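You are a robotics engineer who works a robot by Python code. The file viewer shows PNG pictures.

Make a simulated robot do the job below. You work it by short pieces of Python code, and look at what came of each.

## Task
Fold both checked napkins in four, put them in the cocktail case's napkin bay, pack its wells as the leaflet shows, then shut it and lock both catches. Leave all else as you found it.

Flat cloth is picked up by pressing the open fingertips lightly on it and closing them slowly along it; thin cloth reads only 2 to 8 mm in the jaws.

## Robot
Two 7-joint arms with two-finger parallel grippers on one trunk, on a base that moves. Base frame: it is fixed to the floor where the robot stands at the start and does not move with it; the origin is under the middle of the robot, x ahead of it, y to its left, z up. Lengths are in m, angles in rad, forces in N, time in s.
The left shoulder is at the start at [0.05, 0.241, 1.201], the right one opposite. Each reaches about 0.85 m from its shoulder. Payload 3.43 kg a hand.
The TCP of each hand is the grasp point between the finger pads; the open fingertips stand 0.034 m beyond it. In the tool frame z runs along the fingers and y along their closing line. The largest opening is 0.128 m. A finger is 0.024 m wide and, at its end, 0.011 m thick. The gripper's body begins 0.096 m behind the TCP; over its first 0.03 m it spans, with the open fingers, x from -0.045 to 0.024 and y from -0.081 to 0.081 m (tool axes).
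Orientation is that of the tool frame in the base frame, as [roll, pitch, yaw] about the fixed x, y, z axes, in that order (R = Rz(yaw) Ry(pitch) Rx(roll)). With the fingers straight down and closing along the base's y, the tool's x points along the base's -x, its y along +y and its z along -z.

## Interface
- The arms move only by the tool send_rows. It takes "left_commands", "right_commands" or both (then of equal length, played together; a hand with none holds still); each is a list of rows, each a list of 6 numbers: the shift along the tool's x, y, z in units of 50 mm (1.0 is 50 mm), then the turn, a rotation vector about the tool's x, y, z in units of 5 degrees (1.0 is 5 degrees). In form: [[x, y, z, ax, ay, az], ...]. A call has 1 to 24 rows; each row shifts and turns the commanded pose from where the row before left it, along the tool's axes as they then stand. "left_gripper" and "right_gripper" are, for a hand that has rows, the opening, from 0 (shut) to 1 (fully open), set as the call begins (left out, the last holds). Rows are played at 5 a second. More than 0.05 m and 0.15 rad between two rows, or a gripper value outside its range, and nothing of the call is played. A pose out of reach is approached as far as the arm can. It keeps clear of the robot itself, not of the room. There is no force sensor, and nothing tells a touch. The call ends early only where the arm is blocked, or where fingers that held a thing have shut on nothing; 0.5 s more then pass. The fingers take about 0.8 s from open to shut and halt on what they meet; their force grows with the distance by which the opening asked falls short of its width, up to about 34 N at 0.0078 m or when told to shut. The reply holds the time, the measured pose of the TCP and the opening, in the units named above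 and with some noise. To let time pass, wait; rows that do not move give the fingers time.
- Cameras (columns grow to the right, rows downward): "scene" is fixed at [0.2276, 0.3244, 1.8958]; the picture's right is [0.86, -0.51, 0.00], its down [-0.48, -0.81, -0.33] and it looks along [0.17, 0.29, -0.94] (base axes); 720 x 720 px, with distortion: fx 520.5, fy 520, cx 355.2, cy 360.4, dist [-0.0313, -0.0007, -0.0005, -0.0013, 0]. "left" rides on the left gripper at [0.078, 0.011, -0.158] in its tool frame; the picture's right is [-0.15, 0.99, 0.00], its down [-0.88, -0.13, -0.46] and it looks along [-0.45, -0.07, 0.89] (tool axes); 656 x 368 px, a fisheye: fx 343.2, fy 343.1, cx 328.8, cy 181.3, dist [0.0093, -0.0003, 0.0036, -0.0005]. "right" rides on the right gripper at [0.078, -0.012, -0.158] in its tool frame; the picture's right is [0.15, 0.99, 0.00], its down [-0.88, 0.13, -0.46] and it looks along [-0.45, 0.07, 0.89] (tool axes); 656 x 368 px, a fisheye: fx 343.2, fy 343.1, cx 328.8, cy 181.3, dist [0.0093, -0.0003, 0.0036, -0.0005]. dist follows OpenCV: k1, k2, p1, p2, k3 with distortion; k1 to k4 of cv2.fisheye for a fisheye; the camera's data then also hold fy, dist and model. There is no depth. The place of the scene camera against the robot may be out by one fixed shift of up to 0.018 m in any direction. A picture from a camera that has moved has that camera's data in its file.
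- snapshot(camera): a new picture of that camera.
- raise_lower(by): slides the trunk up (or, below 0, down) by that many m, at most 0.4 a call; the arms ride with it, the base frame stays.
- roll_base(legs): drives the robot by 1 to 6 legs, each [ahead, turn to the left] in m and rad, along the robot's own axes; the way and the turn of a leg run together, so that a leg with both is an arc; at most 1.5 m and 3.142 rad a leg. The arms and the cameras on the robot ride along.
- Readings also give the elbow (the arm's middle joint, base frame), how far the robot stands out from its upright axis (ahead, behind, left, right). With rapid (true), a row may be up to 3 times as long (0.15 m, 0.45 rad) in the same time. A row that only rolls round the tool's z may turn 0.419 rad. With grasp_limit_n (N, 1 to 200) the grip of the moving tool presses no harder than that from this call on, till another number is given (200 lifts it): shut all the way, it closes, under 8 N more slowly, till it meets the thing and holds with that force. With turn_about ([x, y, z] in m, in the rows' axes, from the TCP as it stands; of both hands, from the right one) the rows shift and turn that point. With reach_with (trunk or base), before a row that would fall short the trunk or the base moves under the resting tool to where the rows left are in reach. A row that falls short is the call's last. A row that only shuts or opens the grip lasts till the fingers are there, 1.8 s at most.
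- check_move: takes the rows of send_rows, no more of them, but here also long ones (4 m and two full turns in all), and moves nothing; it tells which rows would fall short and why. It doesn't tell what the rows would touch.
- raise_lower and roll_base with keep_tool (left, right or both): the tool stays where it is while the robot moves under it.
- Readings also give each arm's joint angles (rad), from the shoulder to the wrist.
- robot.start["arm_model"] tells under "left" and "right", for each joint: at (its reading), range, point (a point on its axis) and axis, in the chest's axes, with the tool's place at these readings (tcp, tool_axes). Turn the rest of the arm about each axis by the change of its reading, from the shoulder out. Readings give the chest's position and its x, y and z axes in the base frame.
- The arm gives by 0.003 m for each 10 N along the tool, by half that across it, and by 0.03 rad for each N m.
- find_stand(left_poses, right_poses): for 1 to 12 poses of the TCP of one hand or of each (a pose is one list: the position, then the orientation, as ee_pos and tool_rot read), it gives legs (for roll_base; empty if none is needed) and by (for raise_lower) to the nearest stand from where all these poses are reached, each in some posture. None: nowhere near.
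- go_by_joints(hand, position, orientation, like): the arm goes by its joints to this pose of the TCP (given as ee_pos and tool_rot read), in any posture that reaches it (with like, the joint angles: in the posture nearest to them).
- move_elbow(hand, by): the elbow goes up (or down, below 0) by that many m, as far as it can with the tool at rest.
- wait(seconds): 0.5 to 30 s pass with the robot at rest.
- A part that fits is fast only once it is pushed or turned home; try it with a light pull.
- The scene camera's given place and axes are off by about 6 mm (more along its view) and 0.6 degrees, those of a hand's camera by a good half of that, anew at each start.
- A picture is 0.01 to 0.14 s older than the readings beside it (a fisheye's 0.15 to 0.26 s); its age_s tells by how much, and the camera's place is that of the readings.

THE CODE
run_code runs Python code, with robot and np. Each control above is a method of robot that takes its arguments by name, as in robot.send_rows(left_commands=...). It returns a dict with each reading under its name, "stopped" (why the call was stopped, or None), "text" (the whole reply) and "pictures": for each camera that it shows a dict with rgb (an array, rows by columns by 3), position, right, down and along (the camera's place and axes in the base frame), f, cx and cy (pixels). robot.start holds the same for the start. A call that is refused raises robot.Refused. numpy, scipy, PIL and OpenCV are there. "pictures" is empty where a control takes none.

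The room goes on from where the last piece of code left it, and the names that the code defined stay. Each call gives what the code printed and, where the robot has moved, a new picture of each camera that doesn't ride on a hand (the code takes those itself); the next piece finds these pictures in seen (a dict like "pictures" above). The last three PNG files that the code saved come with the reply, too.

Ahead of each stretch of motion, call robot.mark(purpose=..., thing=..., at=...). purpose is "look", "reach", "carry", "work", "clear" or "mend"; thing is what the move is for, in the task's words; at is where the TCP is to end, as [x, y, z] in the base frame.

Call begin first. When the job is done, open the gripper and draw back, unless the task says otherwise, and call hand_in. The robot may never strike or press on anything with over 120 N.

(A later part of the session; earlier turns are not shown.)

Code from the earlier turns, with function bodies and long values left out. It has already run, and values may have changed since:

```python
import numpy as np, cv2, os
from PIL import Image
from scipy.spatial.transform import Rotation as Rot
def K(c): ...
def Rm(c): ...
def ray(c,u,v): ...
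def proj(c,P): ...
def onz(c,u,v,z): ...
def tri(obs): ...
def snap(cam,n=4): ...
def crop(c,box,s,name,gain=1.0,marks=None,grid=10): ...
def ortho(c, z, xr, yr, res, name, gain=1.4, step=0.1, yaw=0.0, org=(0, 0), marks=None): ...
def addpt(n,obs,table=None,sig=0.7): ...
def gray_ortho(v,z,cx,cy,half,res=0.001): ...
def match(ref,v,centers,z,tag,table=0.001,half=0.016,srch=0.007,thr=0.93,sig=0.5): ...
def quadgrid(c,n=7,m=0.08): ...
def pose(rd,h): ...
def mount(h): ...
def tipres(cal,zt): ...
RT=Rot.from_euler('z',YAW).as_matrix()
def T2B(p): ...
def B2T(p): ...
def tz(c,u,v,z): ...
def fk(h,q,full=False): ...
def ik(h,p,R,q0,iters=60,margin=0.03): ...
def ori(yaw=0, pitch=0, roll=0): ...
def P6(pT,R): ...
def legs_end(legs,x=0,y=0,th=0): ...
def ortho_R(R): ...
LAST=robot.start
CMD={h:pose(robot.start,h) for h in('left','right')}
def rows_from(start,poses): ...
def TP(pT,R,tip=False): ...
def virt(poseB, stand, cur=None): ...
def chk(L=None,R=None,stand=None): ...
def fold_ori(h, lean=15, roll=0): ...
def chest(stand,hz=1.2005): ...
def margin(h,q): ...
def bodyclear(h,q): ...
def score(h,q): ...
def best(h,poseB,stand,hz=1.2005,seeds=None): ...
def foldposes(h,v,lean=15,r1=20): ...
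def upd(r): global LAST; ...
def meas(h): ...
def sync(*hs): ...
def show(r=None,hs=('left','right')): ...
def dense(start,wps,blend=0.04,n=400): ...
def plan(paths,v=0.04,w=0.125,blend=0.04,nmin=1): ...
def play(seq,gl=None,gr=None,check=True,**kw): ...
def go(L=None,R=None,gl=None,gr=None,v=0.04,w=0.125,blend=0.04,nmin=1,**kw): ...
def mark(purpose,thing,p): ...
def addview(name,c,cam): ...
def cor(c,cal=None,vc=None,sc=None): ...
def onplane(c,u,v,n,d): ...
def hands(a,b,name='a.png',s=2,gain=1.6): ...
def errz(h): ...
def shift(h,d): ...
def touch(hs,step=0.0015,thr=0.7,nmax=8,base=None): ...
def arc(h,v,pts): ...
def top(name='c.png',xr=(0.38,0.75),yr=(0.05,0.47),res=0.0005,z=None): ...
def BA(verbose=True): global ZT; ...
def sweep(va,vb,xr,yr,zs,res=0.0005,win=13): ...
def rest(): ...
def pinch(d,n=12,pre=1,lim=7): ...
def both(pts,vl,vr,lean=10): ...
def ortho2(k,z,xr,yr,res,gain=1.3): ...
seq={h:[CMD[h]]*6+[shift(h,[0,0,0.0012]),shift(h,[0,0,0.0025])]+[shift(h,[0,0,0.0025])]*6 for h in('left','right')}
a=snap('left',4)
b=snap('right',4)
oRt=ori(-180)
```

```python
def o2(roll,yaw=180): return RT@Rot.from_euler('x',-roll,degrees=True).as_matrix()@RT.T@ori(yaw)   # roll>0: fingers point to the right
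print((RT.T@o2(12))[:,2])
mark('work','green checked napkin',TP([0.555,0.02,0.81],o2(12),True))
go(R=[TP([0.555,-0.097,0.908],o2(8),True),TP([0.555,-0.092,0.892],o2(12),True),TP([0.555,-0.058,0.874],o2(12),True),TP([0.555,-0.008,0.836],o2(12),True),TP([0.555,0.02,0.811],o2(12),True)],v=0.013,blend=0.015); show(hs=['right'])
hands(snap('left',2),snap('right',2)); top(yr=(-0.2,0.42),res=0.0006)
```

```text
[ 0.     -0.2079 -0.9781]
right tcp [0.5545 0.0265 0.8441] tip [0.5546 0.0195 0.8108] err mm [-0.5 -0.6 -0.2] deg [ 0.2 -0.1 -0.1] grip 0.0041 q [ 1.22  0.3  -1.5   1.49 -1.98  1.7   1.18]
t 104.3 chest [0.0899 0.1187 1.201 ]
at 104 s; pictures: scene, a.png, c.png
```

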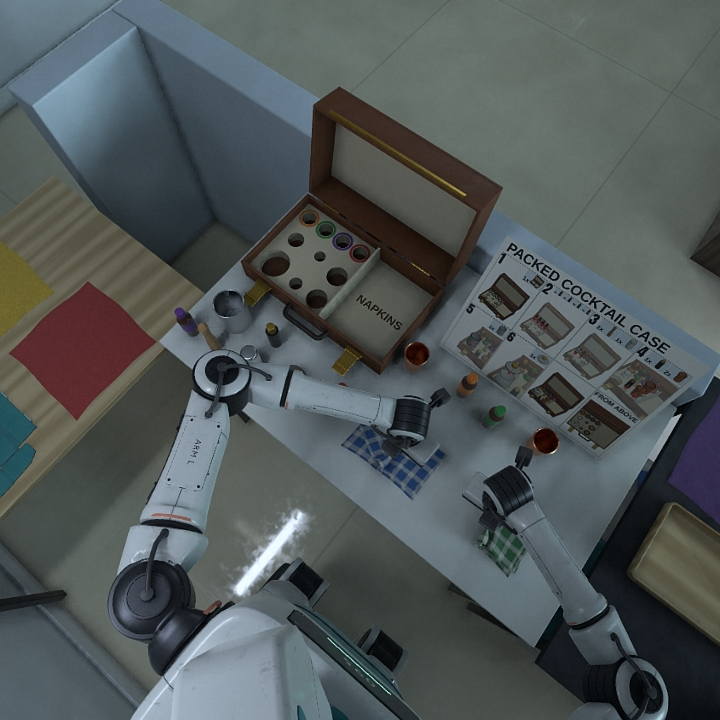

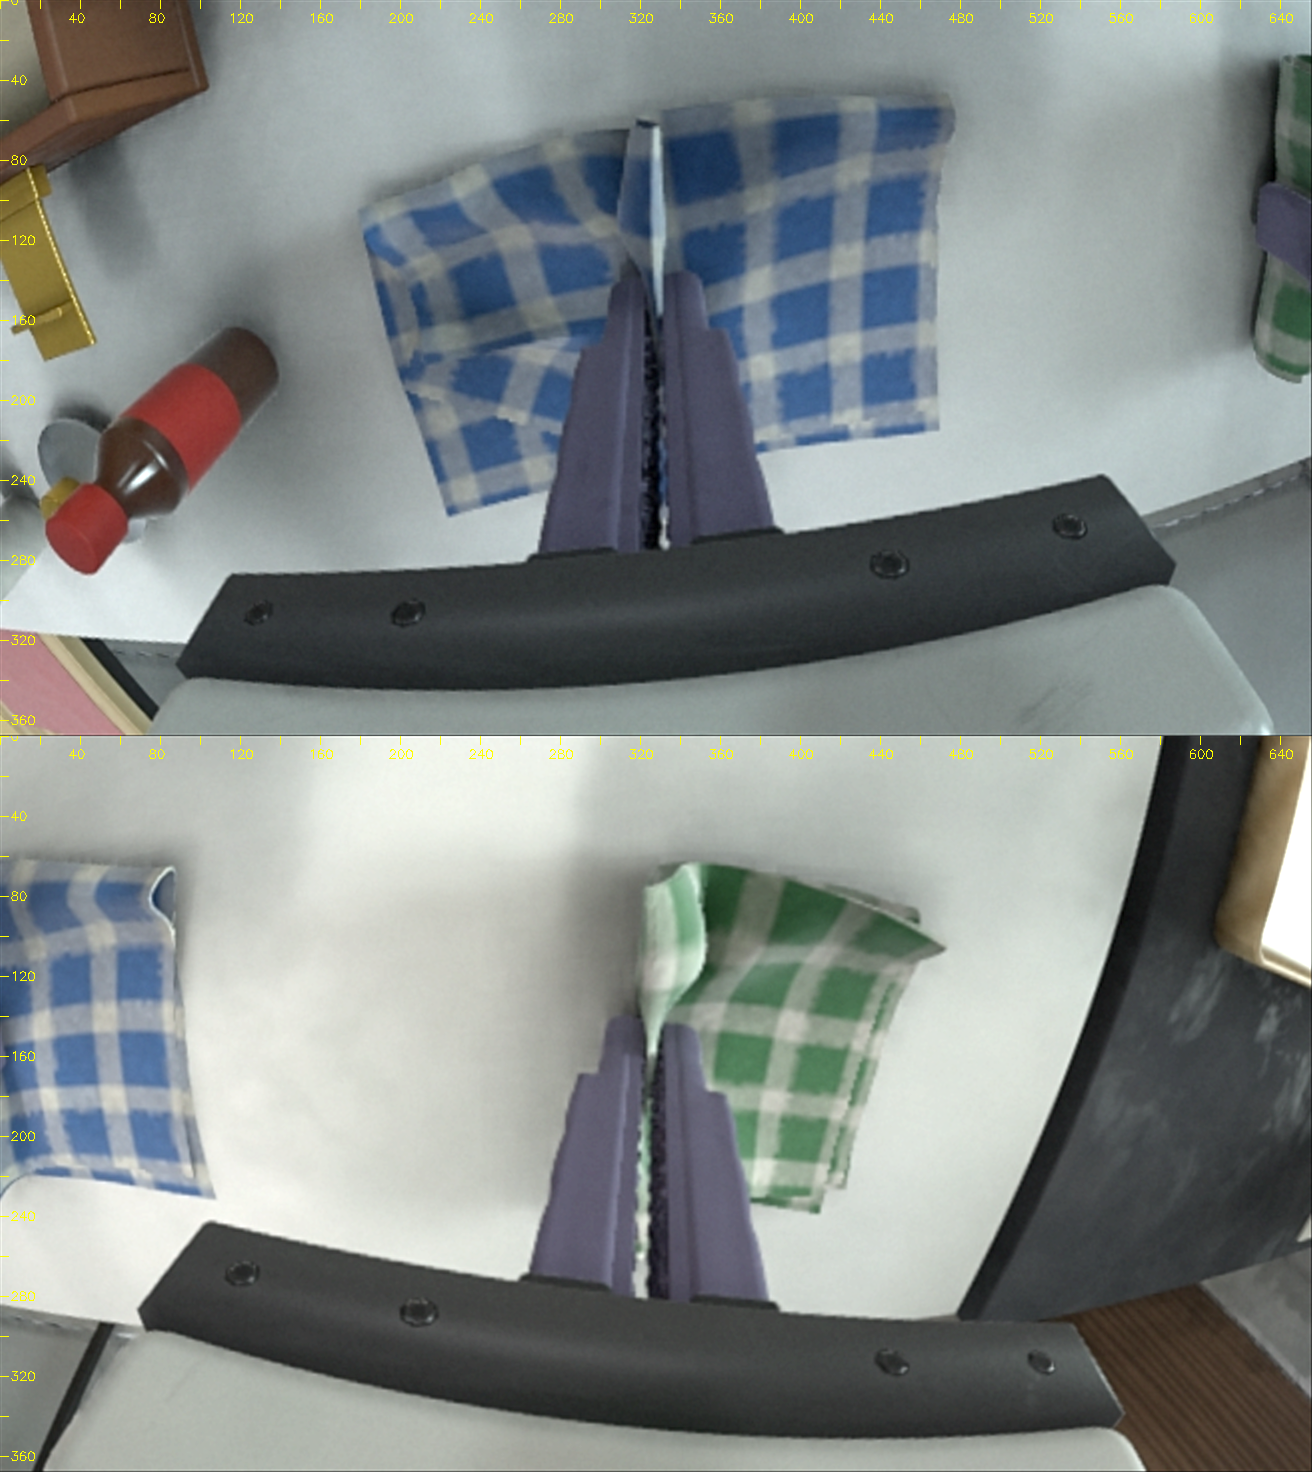

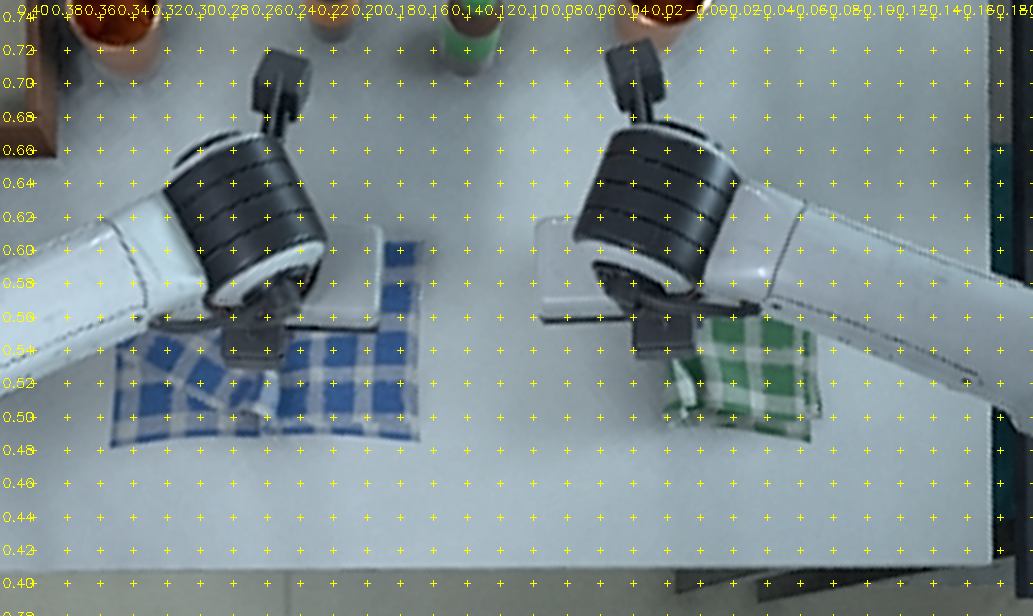

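```python
mark('clear','green checked napkin',TP([0.555,0.04,0.90],o2(0),True))
go(R=[TP([0.555,0.046,0.816],o2(10),True)],v=0.009,gr=0.05)
go(R=[TP([0.555,0.075,0.822],o2(2),True),TP([0.555,0.08,0.86],o2(0),True),TP([0.555,0.03,0.91],o2(0),True)],v=0.016,blend=0.015); show(hs=['right'])
hands(snap('left',2),snap('right',2)); top(yr=(-0.2,0.42),res=0.0006)
```

```text
right tcp [0.5551 0.0291 0.9427] tip [0.555  0.0291 0.9087] err mm [ 0.1 -0.9 -1.3] deg [-0.   0.1 -0. ] grip 0.0504 q [ 1.31  0.43 -1.3   1.65 -1.79  1.74  1.17]
t 108.2 chest [0.0901 0.1187 1.201 ]
at 108 s; pictures: scene, a.png, c.png
```

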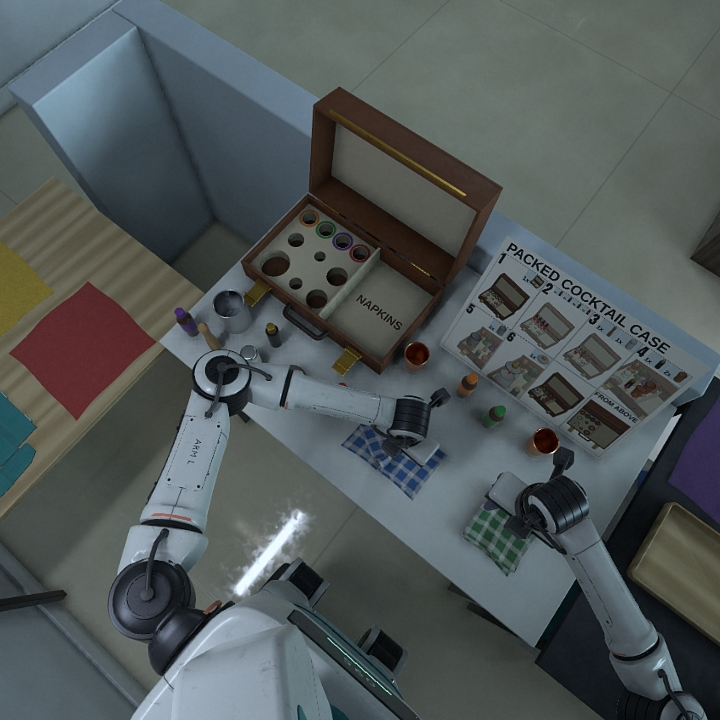

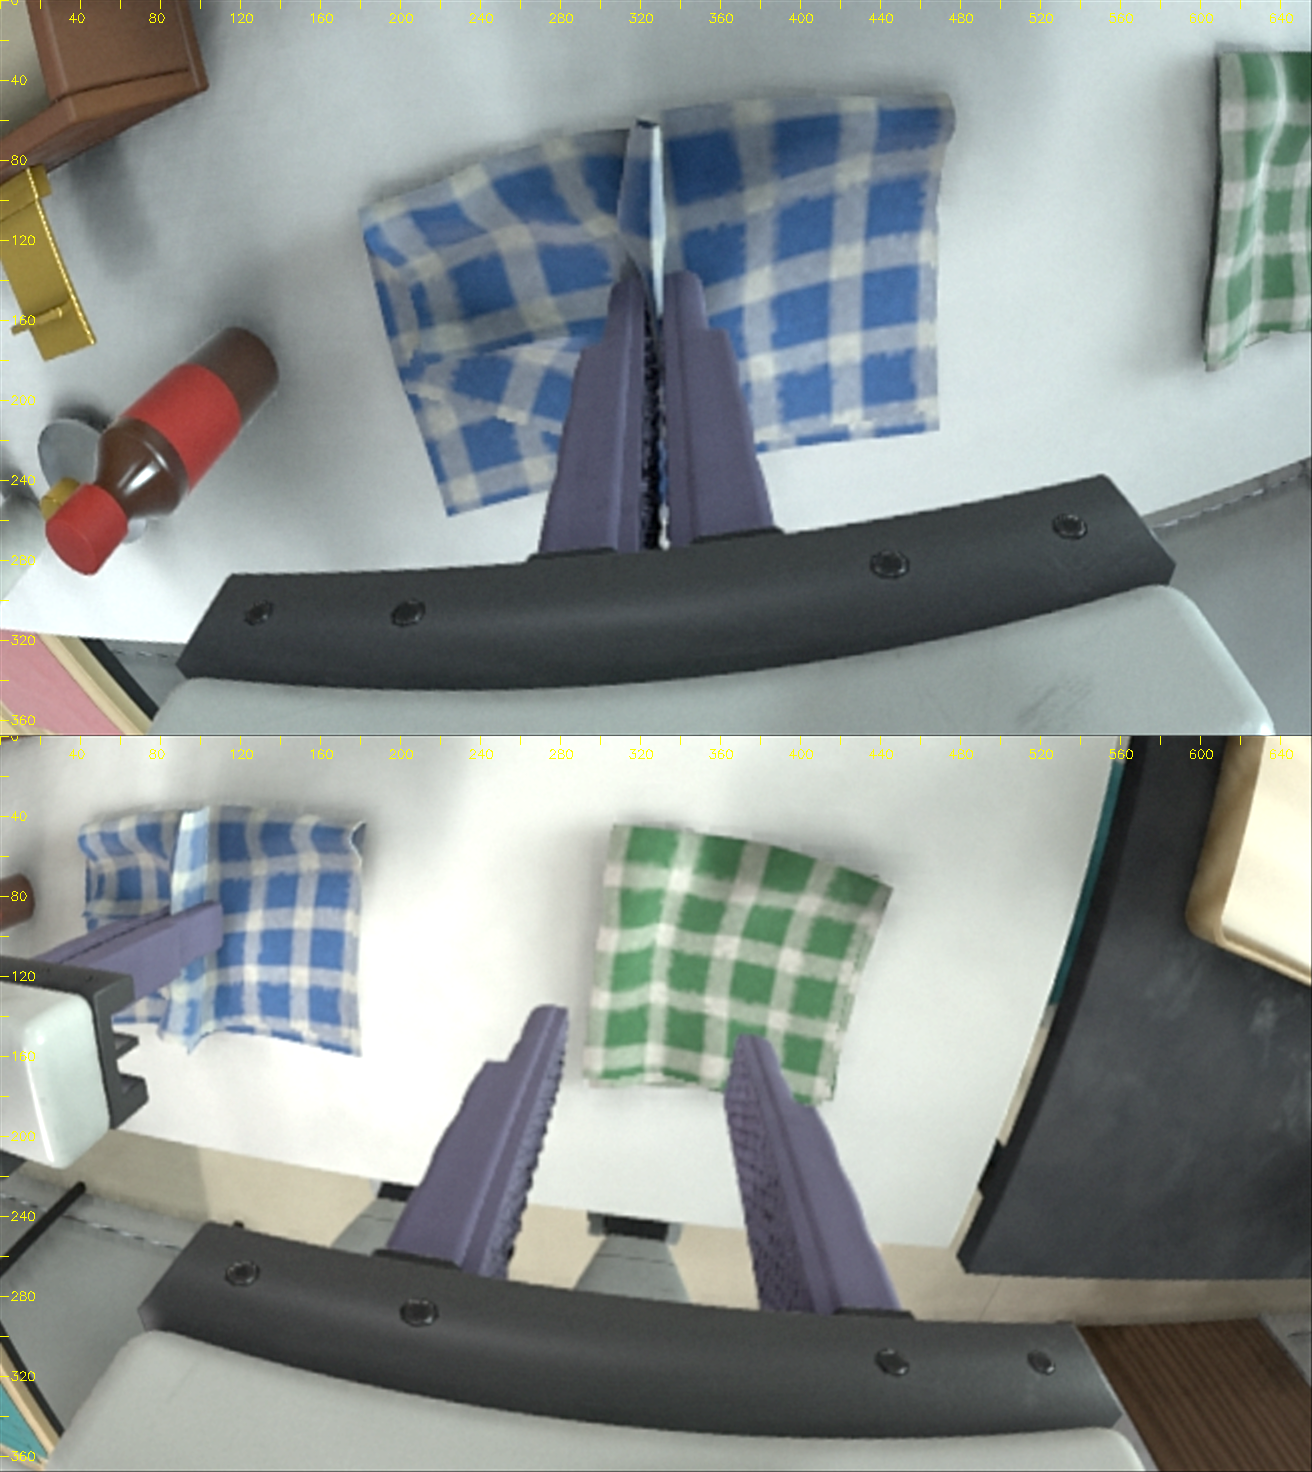

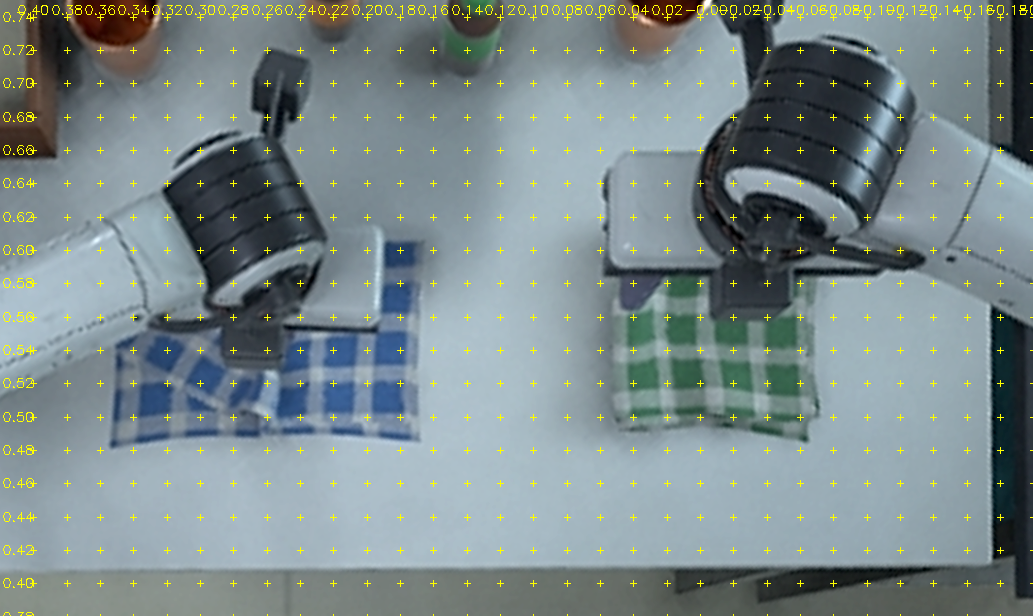

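```python
mark('mend','blue checked napkin',CMD['left'])
play({'left':[CMD['left']]*2},gl=0.03,check=False); show(hs=['left'])
rest()
a=snap('left',3); crop(a,(150,40,510,280),4,'a.png',1.4); crop(snap('scene',4),(330,405,450,505),10,'b.png',1.6);
```

```text
left tcp [0.55   0.2602 0.837 ] tip [0.5501 0.2602 0.803 ] err mm [-1.   0.2  0.2] deg [ 0.  -0.1 -0.2] grip 0.03 q [ 1.3   0.59 -1.61  1.66 -1.82  1.4   1.06]
t 109.2 chest [0.0901 0.1187 1.201 ]
at 110 s; pictures: scene, a.png, b.png
```

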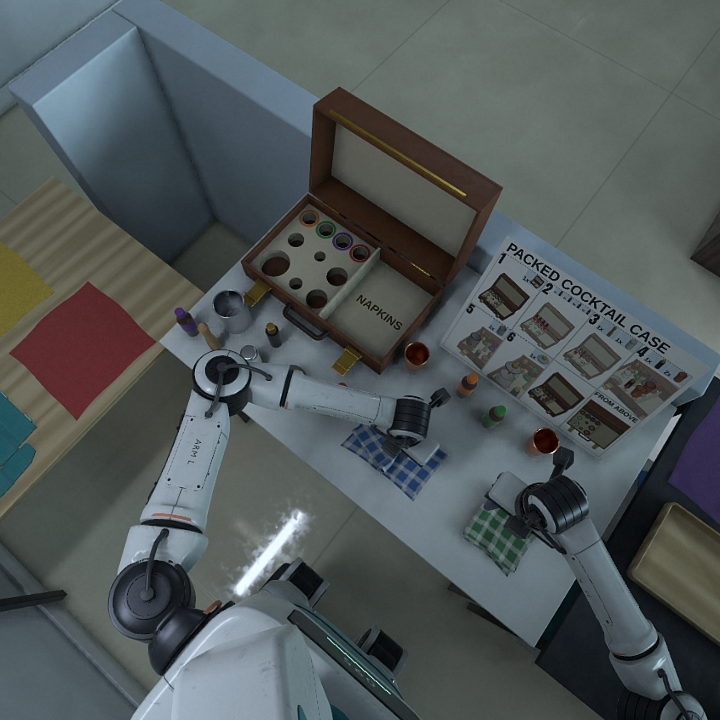

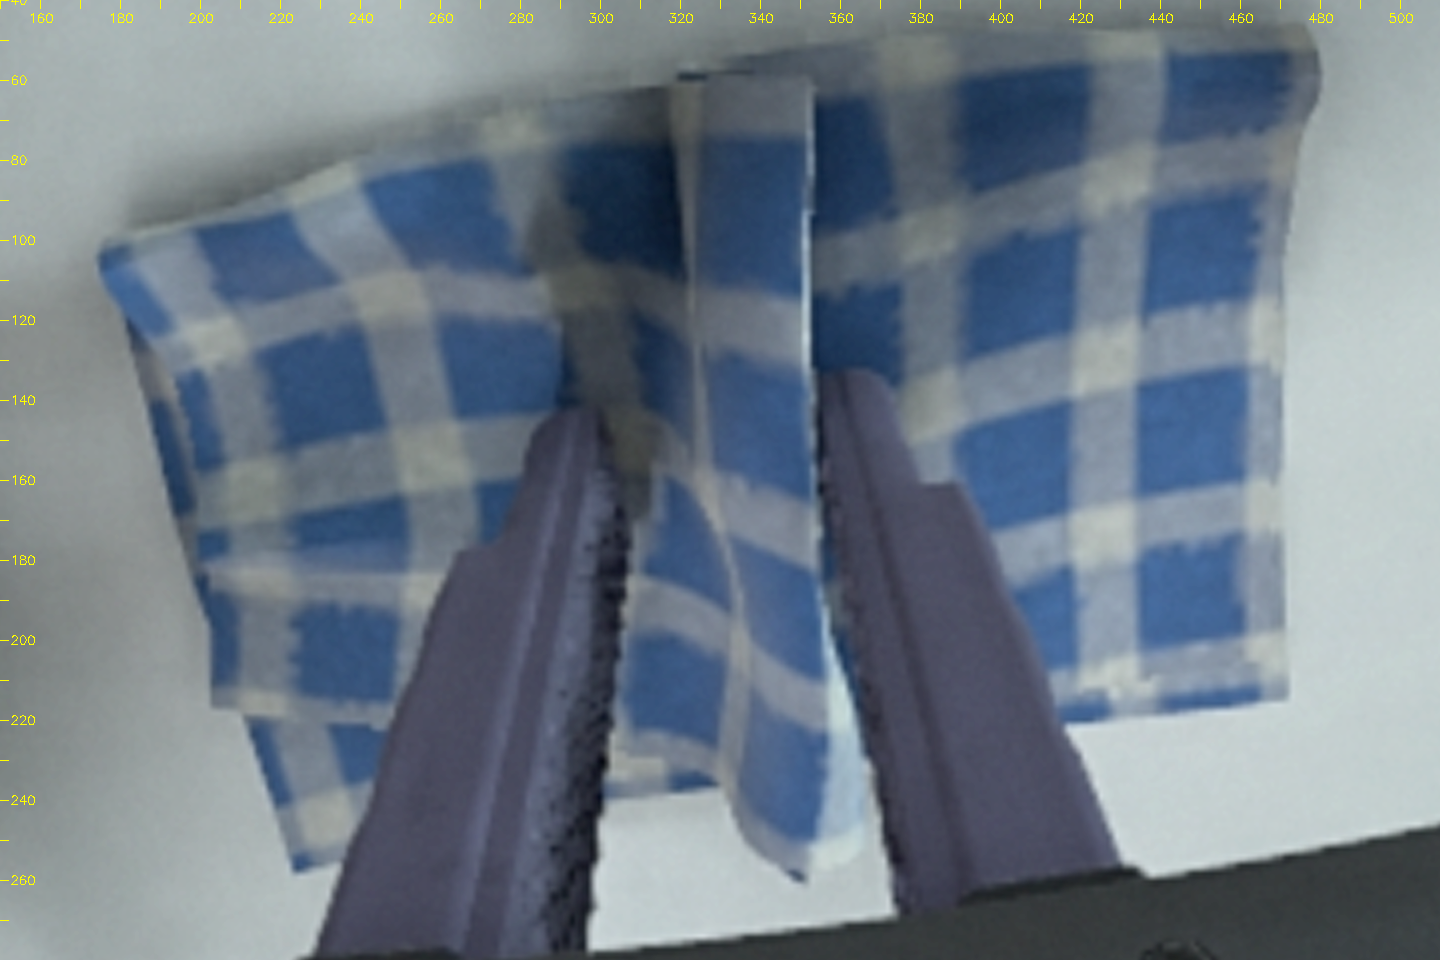

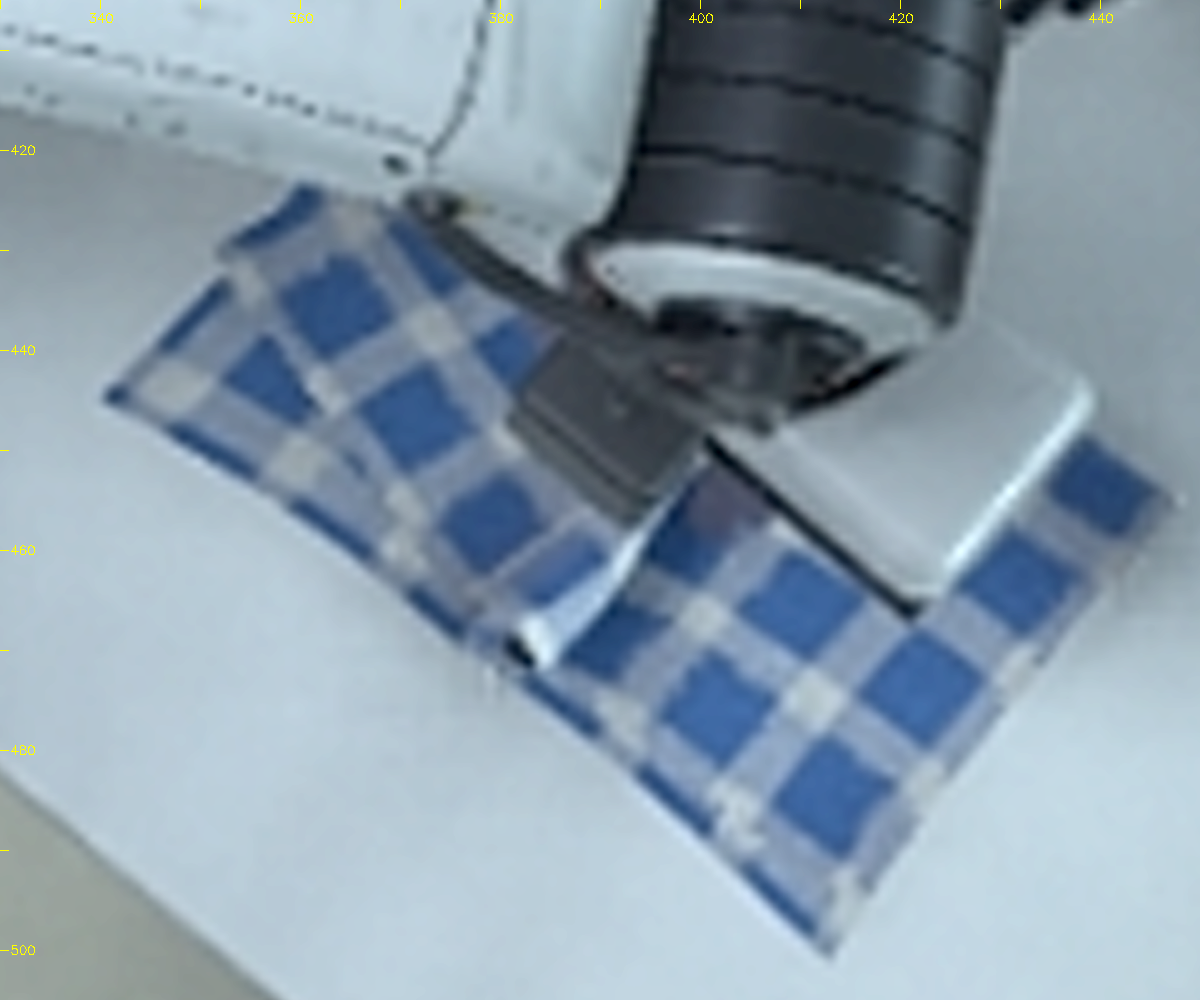

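```python
oLt=ori(178)
mark('work','blue checked napkin',TP([0.55,0.32,0.92],oLt,True))
p1=shift('left',[0,-0.002,0.006])
play({'left':[shift('left',[0,-0.001,0.003])]+[p1]*7},gl=0,check=False,grasp_limit_n=7)
play({'left':[p1]*2},gl=0,check=False,grasp_limit_n=15); show(hs=['left'])
crop(snap('left',2),(150,40,510,280),4,'a.png',1.4)
if 0.0022<LAST['left_grip_width']<0.006:
    go(L=[TP([0.55,0.262,0.845],oLt,True),TP([0.55,0.295,0.90],ori(180),True),TP([0.55,0.315,0.922],ori(180),True)],v=0.016); show(hs=['left'])
hands(snap('left',2),snap('right',2),name='b.png'); crop(snap('scene',4),(300,370,460,510),7,'c.png',1.5);
```

```text
left tcp [0.5506 0.2577 0.8433] tip [0.5507 0.2576 0.8093] err mm [-0.4 -0.3  0.5] deg [-0.1 -0.1 -0.1] grip 0.0036 q [ 1.31  0.58 -1.6   1.67 -1.81  1.42  1.07]
t 112.6 chest [0.0901 0.1187 1.201 ]
left tcp [0.5498 0.3149 0.956 ] tip [0.5499 0.315  0.922 ] err mm [-0.2 -0.1 -0. ] deg [ 0.1 -0.2 -0.1] grip 0.0036 q [ 1.48  0.77 -1.48  1.8  -1.64  1.61  1.02]
t 115.3 chest [0.0902 0.1187 1.201 ]
at 116 s; pictures: scene, a.png, b.png, c.png
```

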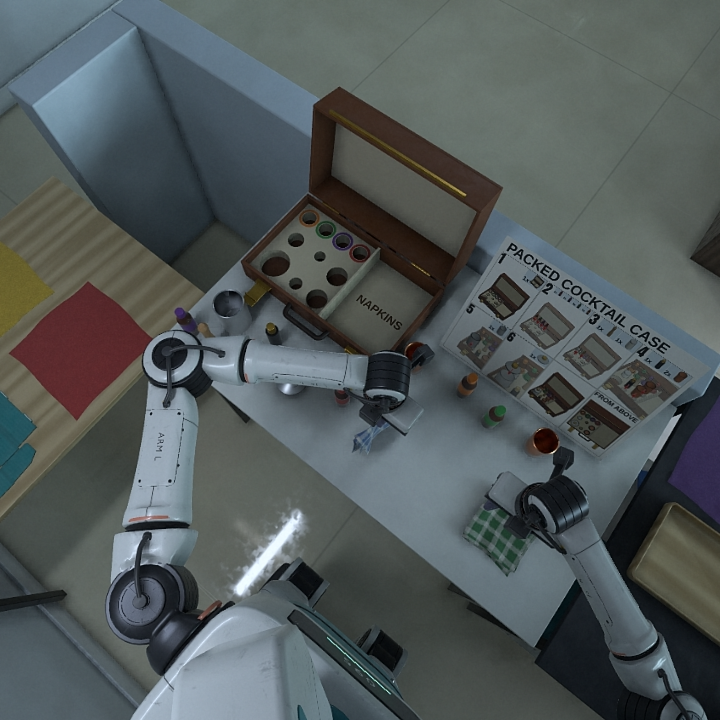

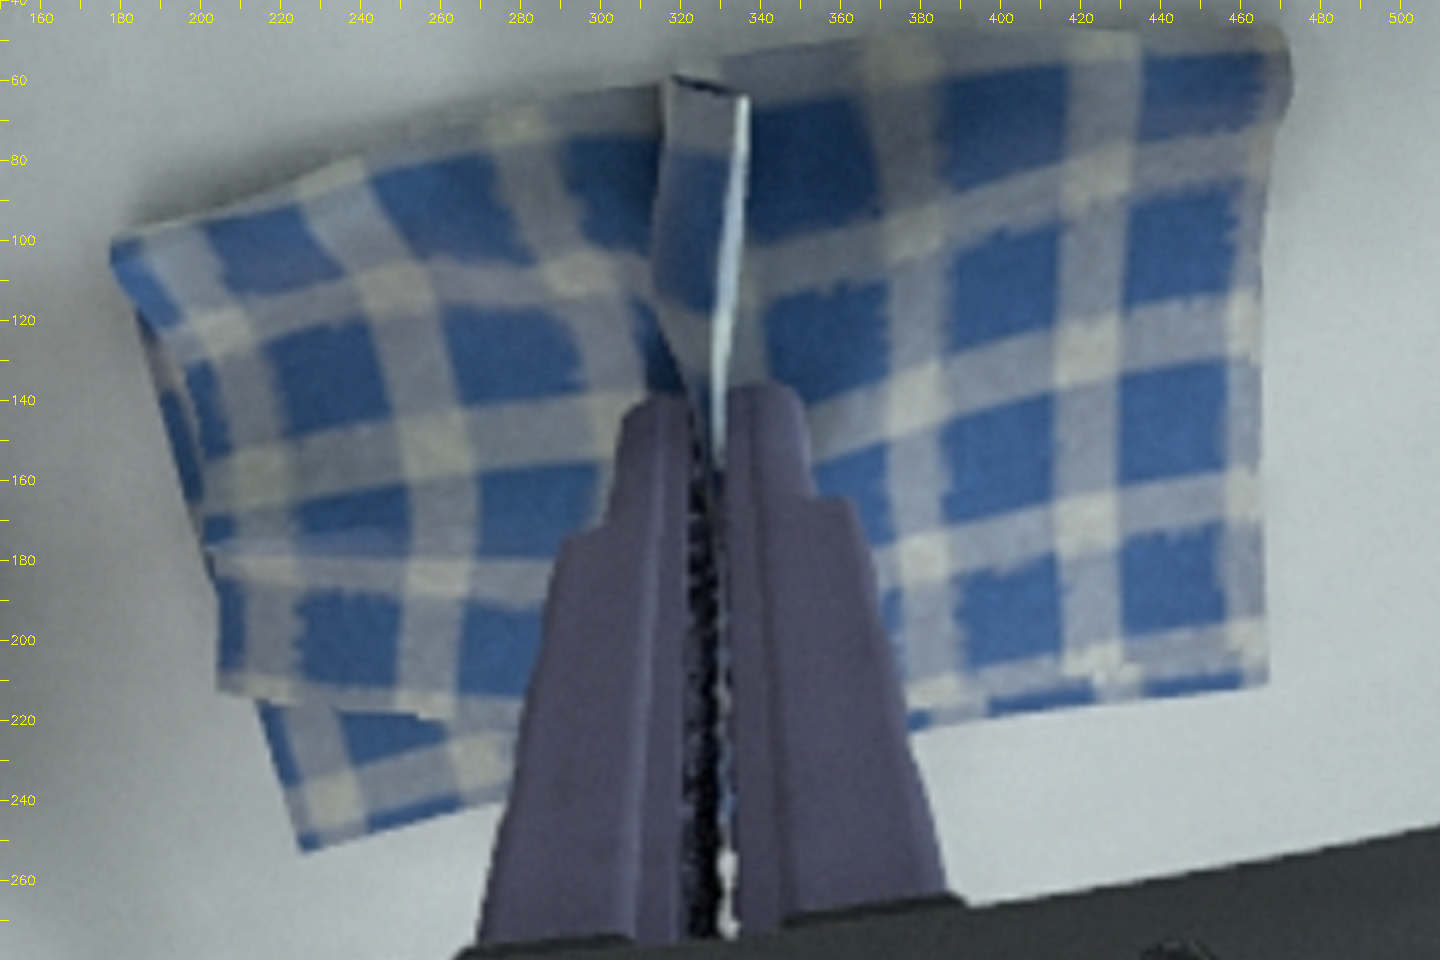

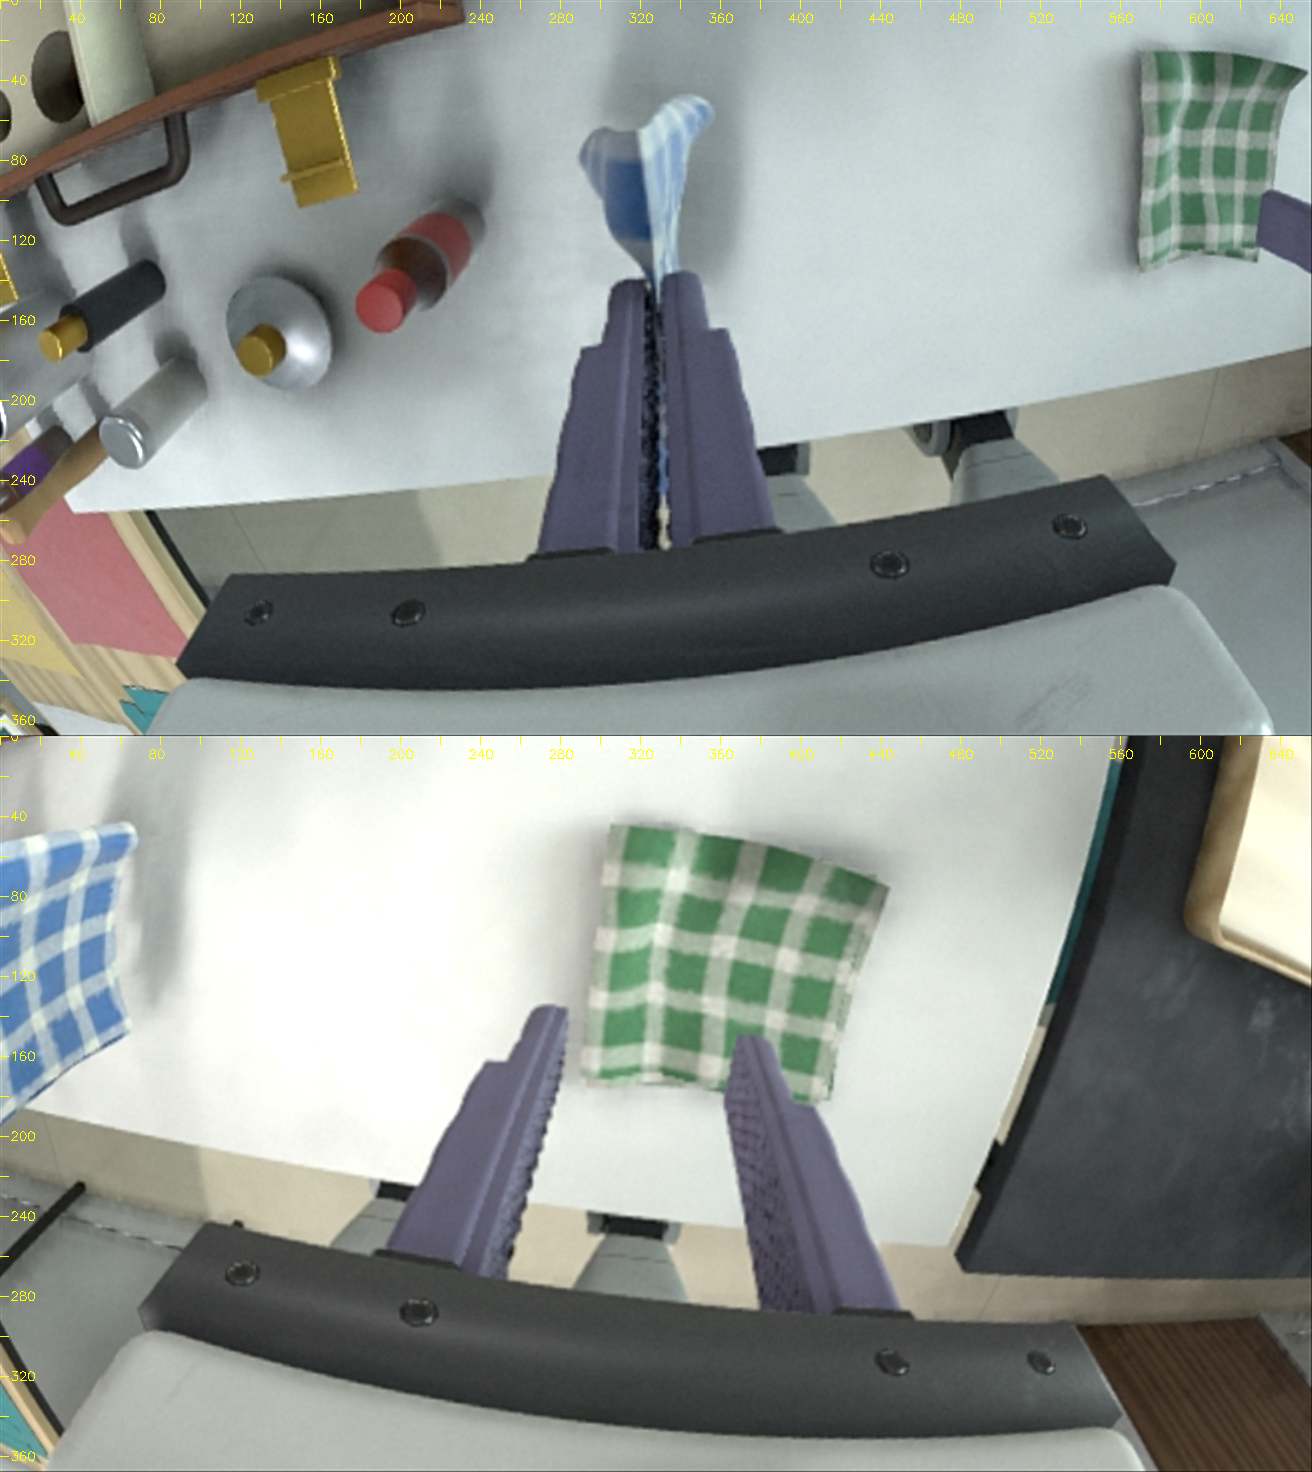

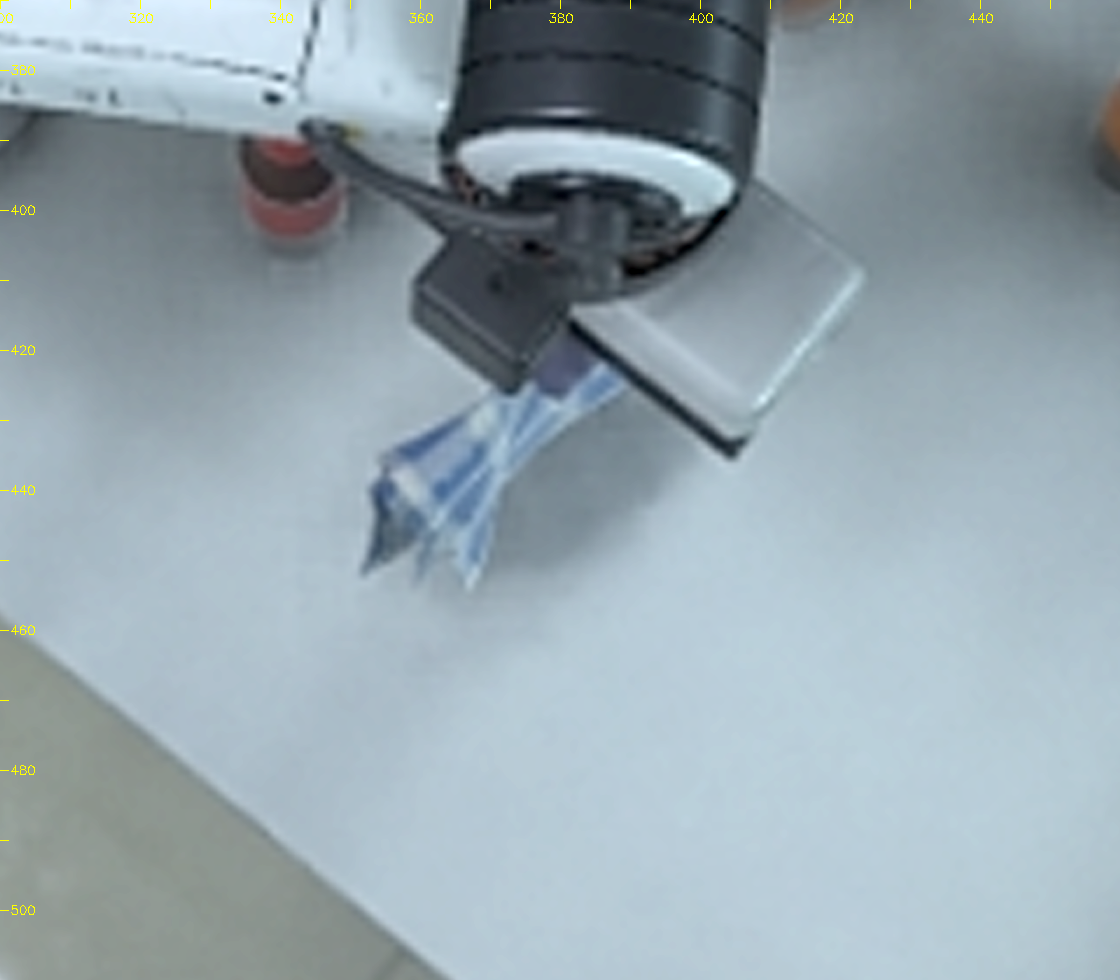

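```python
mark('work','blue checked napkin',TP([0.55,0.215,0.811],o2(-12),True))
go([TP([0.55,0.333,0.915],o2(-8),True),TP([0.55,0.33,0.899],o2(-12),True),TP([0.55,0.296,0.880],o2(-12),True),TP([0.55,0.243,0.839],o2(-12),True),TP([0.55,0.212,0.812],o2(-12),True)],
   [TP([0.47,-0.17,0.96],o2(0),True)],v=0.016,blend=0.015); show()
crop(snap('left',2),(150,40,510,280),4,'b.png',1.4)
mark('clear','blue checked napkin',TP([0.55,0.15,0.88],o2(0),True))
go(L=[TP([0.55,0.186,0.817],o2(-10),True)],v=0.009,gl=0.05)
go(L=[TP([0.55,0.157,0.823],o2(-2),True),TP([0.55,0.152,0.86],o2(0),True),TP([0.55,0.13,0.89],o2(0),True)],v=0.016,blend=0.015); show(hs=['left'])
rest(); addview('L8',snap('left',3),'left')
hands('L8',snap('right',2)); Image.fromarray(ortho2('L8',0.803,(0.44,0.66),(-0.10,0.36),0.00035)).save('c.png')
```

```text
left tcp [0.549  0.2047 0.8455] tip [0.5491 0.212  0.8123] err mm [-1.  -0.2  0.2] deg [ 0.3 -0.2 -0. ] grip 0.0036 q [ 1.35  0.29 -1.67  1.5  -1.84  1.6   1.25]
right tcp [ 0.4704 -0.1703  0.9924] tip [ 0.4704 -0.1702  0.9584] err mm [ 0.4 -0.3 -1.6] deg [ 0.1  0.1 -0. ] grip 0.0504 q [ 1.3   1.14 -1.15  2.11 -1.58  1.78  0.94]
t 119.4 chest [0.09   0.1187 1.1994]
left tcp [0.5497 0.1296 0.9247] tip [0.5498 0.1298 0.8907] err mm [-0.3 -0.4  0.7] deg [ 0.2 -0.2 -0. ] grip 0.0499 q [ 1.43  0.23 -1.5   1.52 -1.72  1.6   1.28]
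t 123.0 chest [0.09   0.1186 1.1994]
at 124 s; pictures: scene, b.png, a.png, c.png
```

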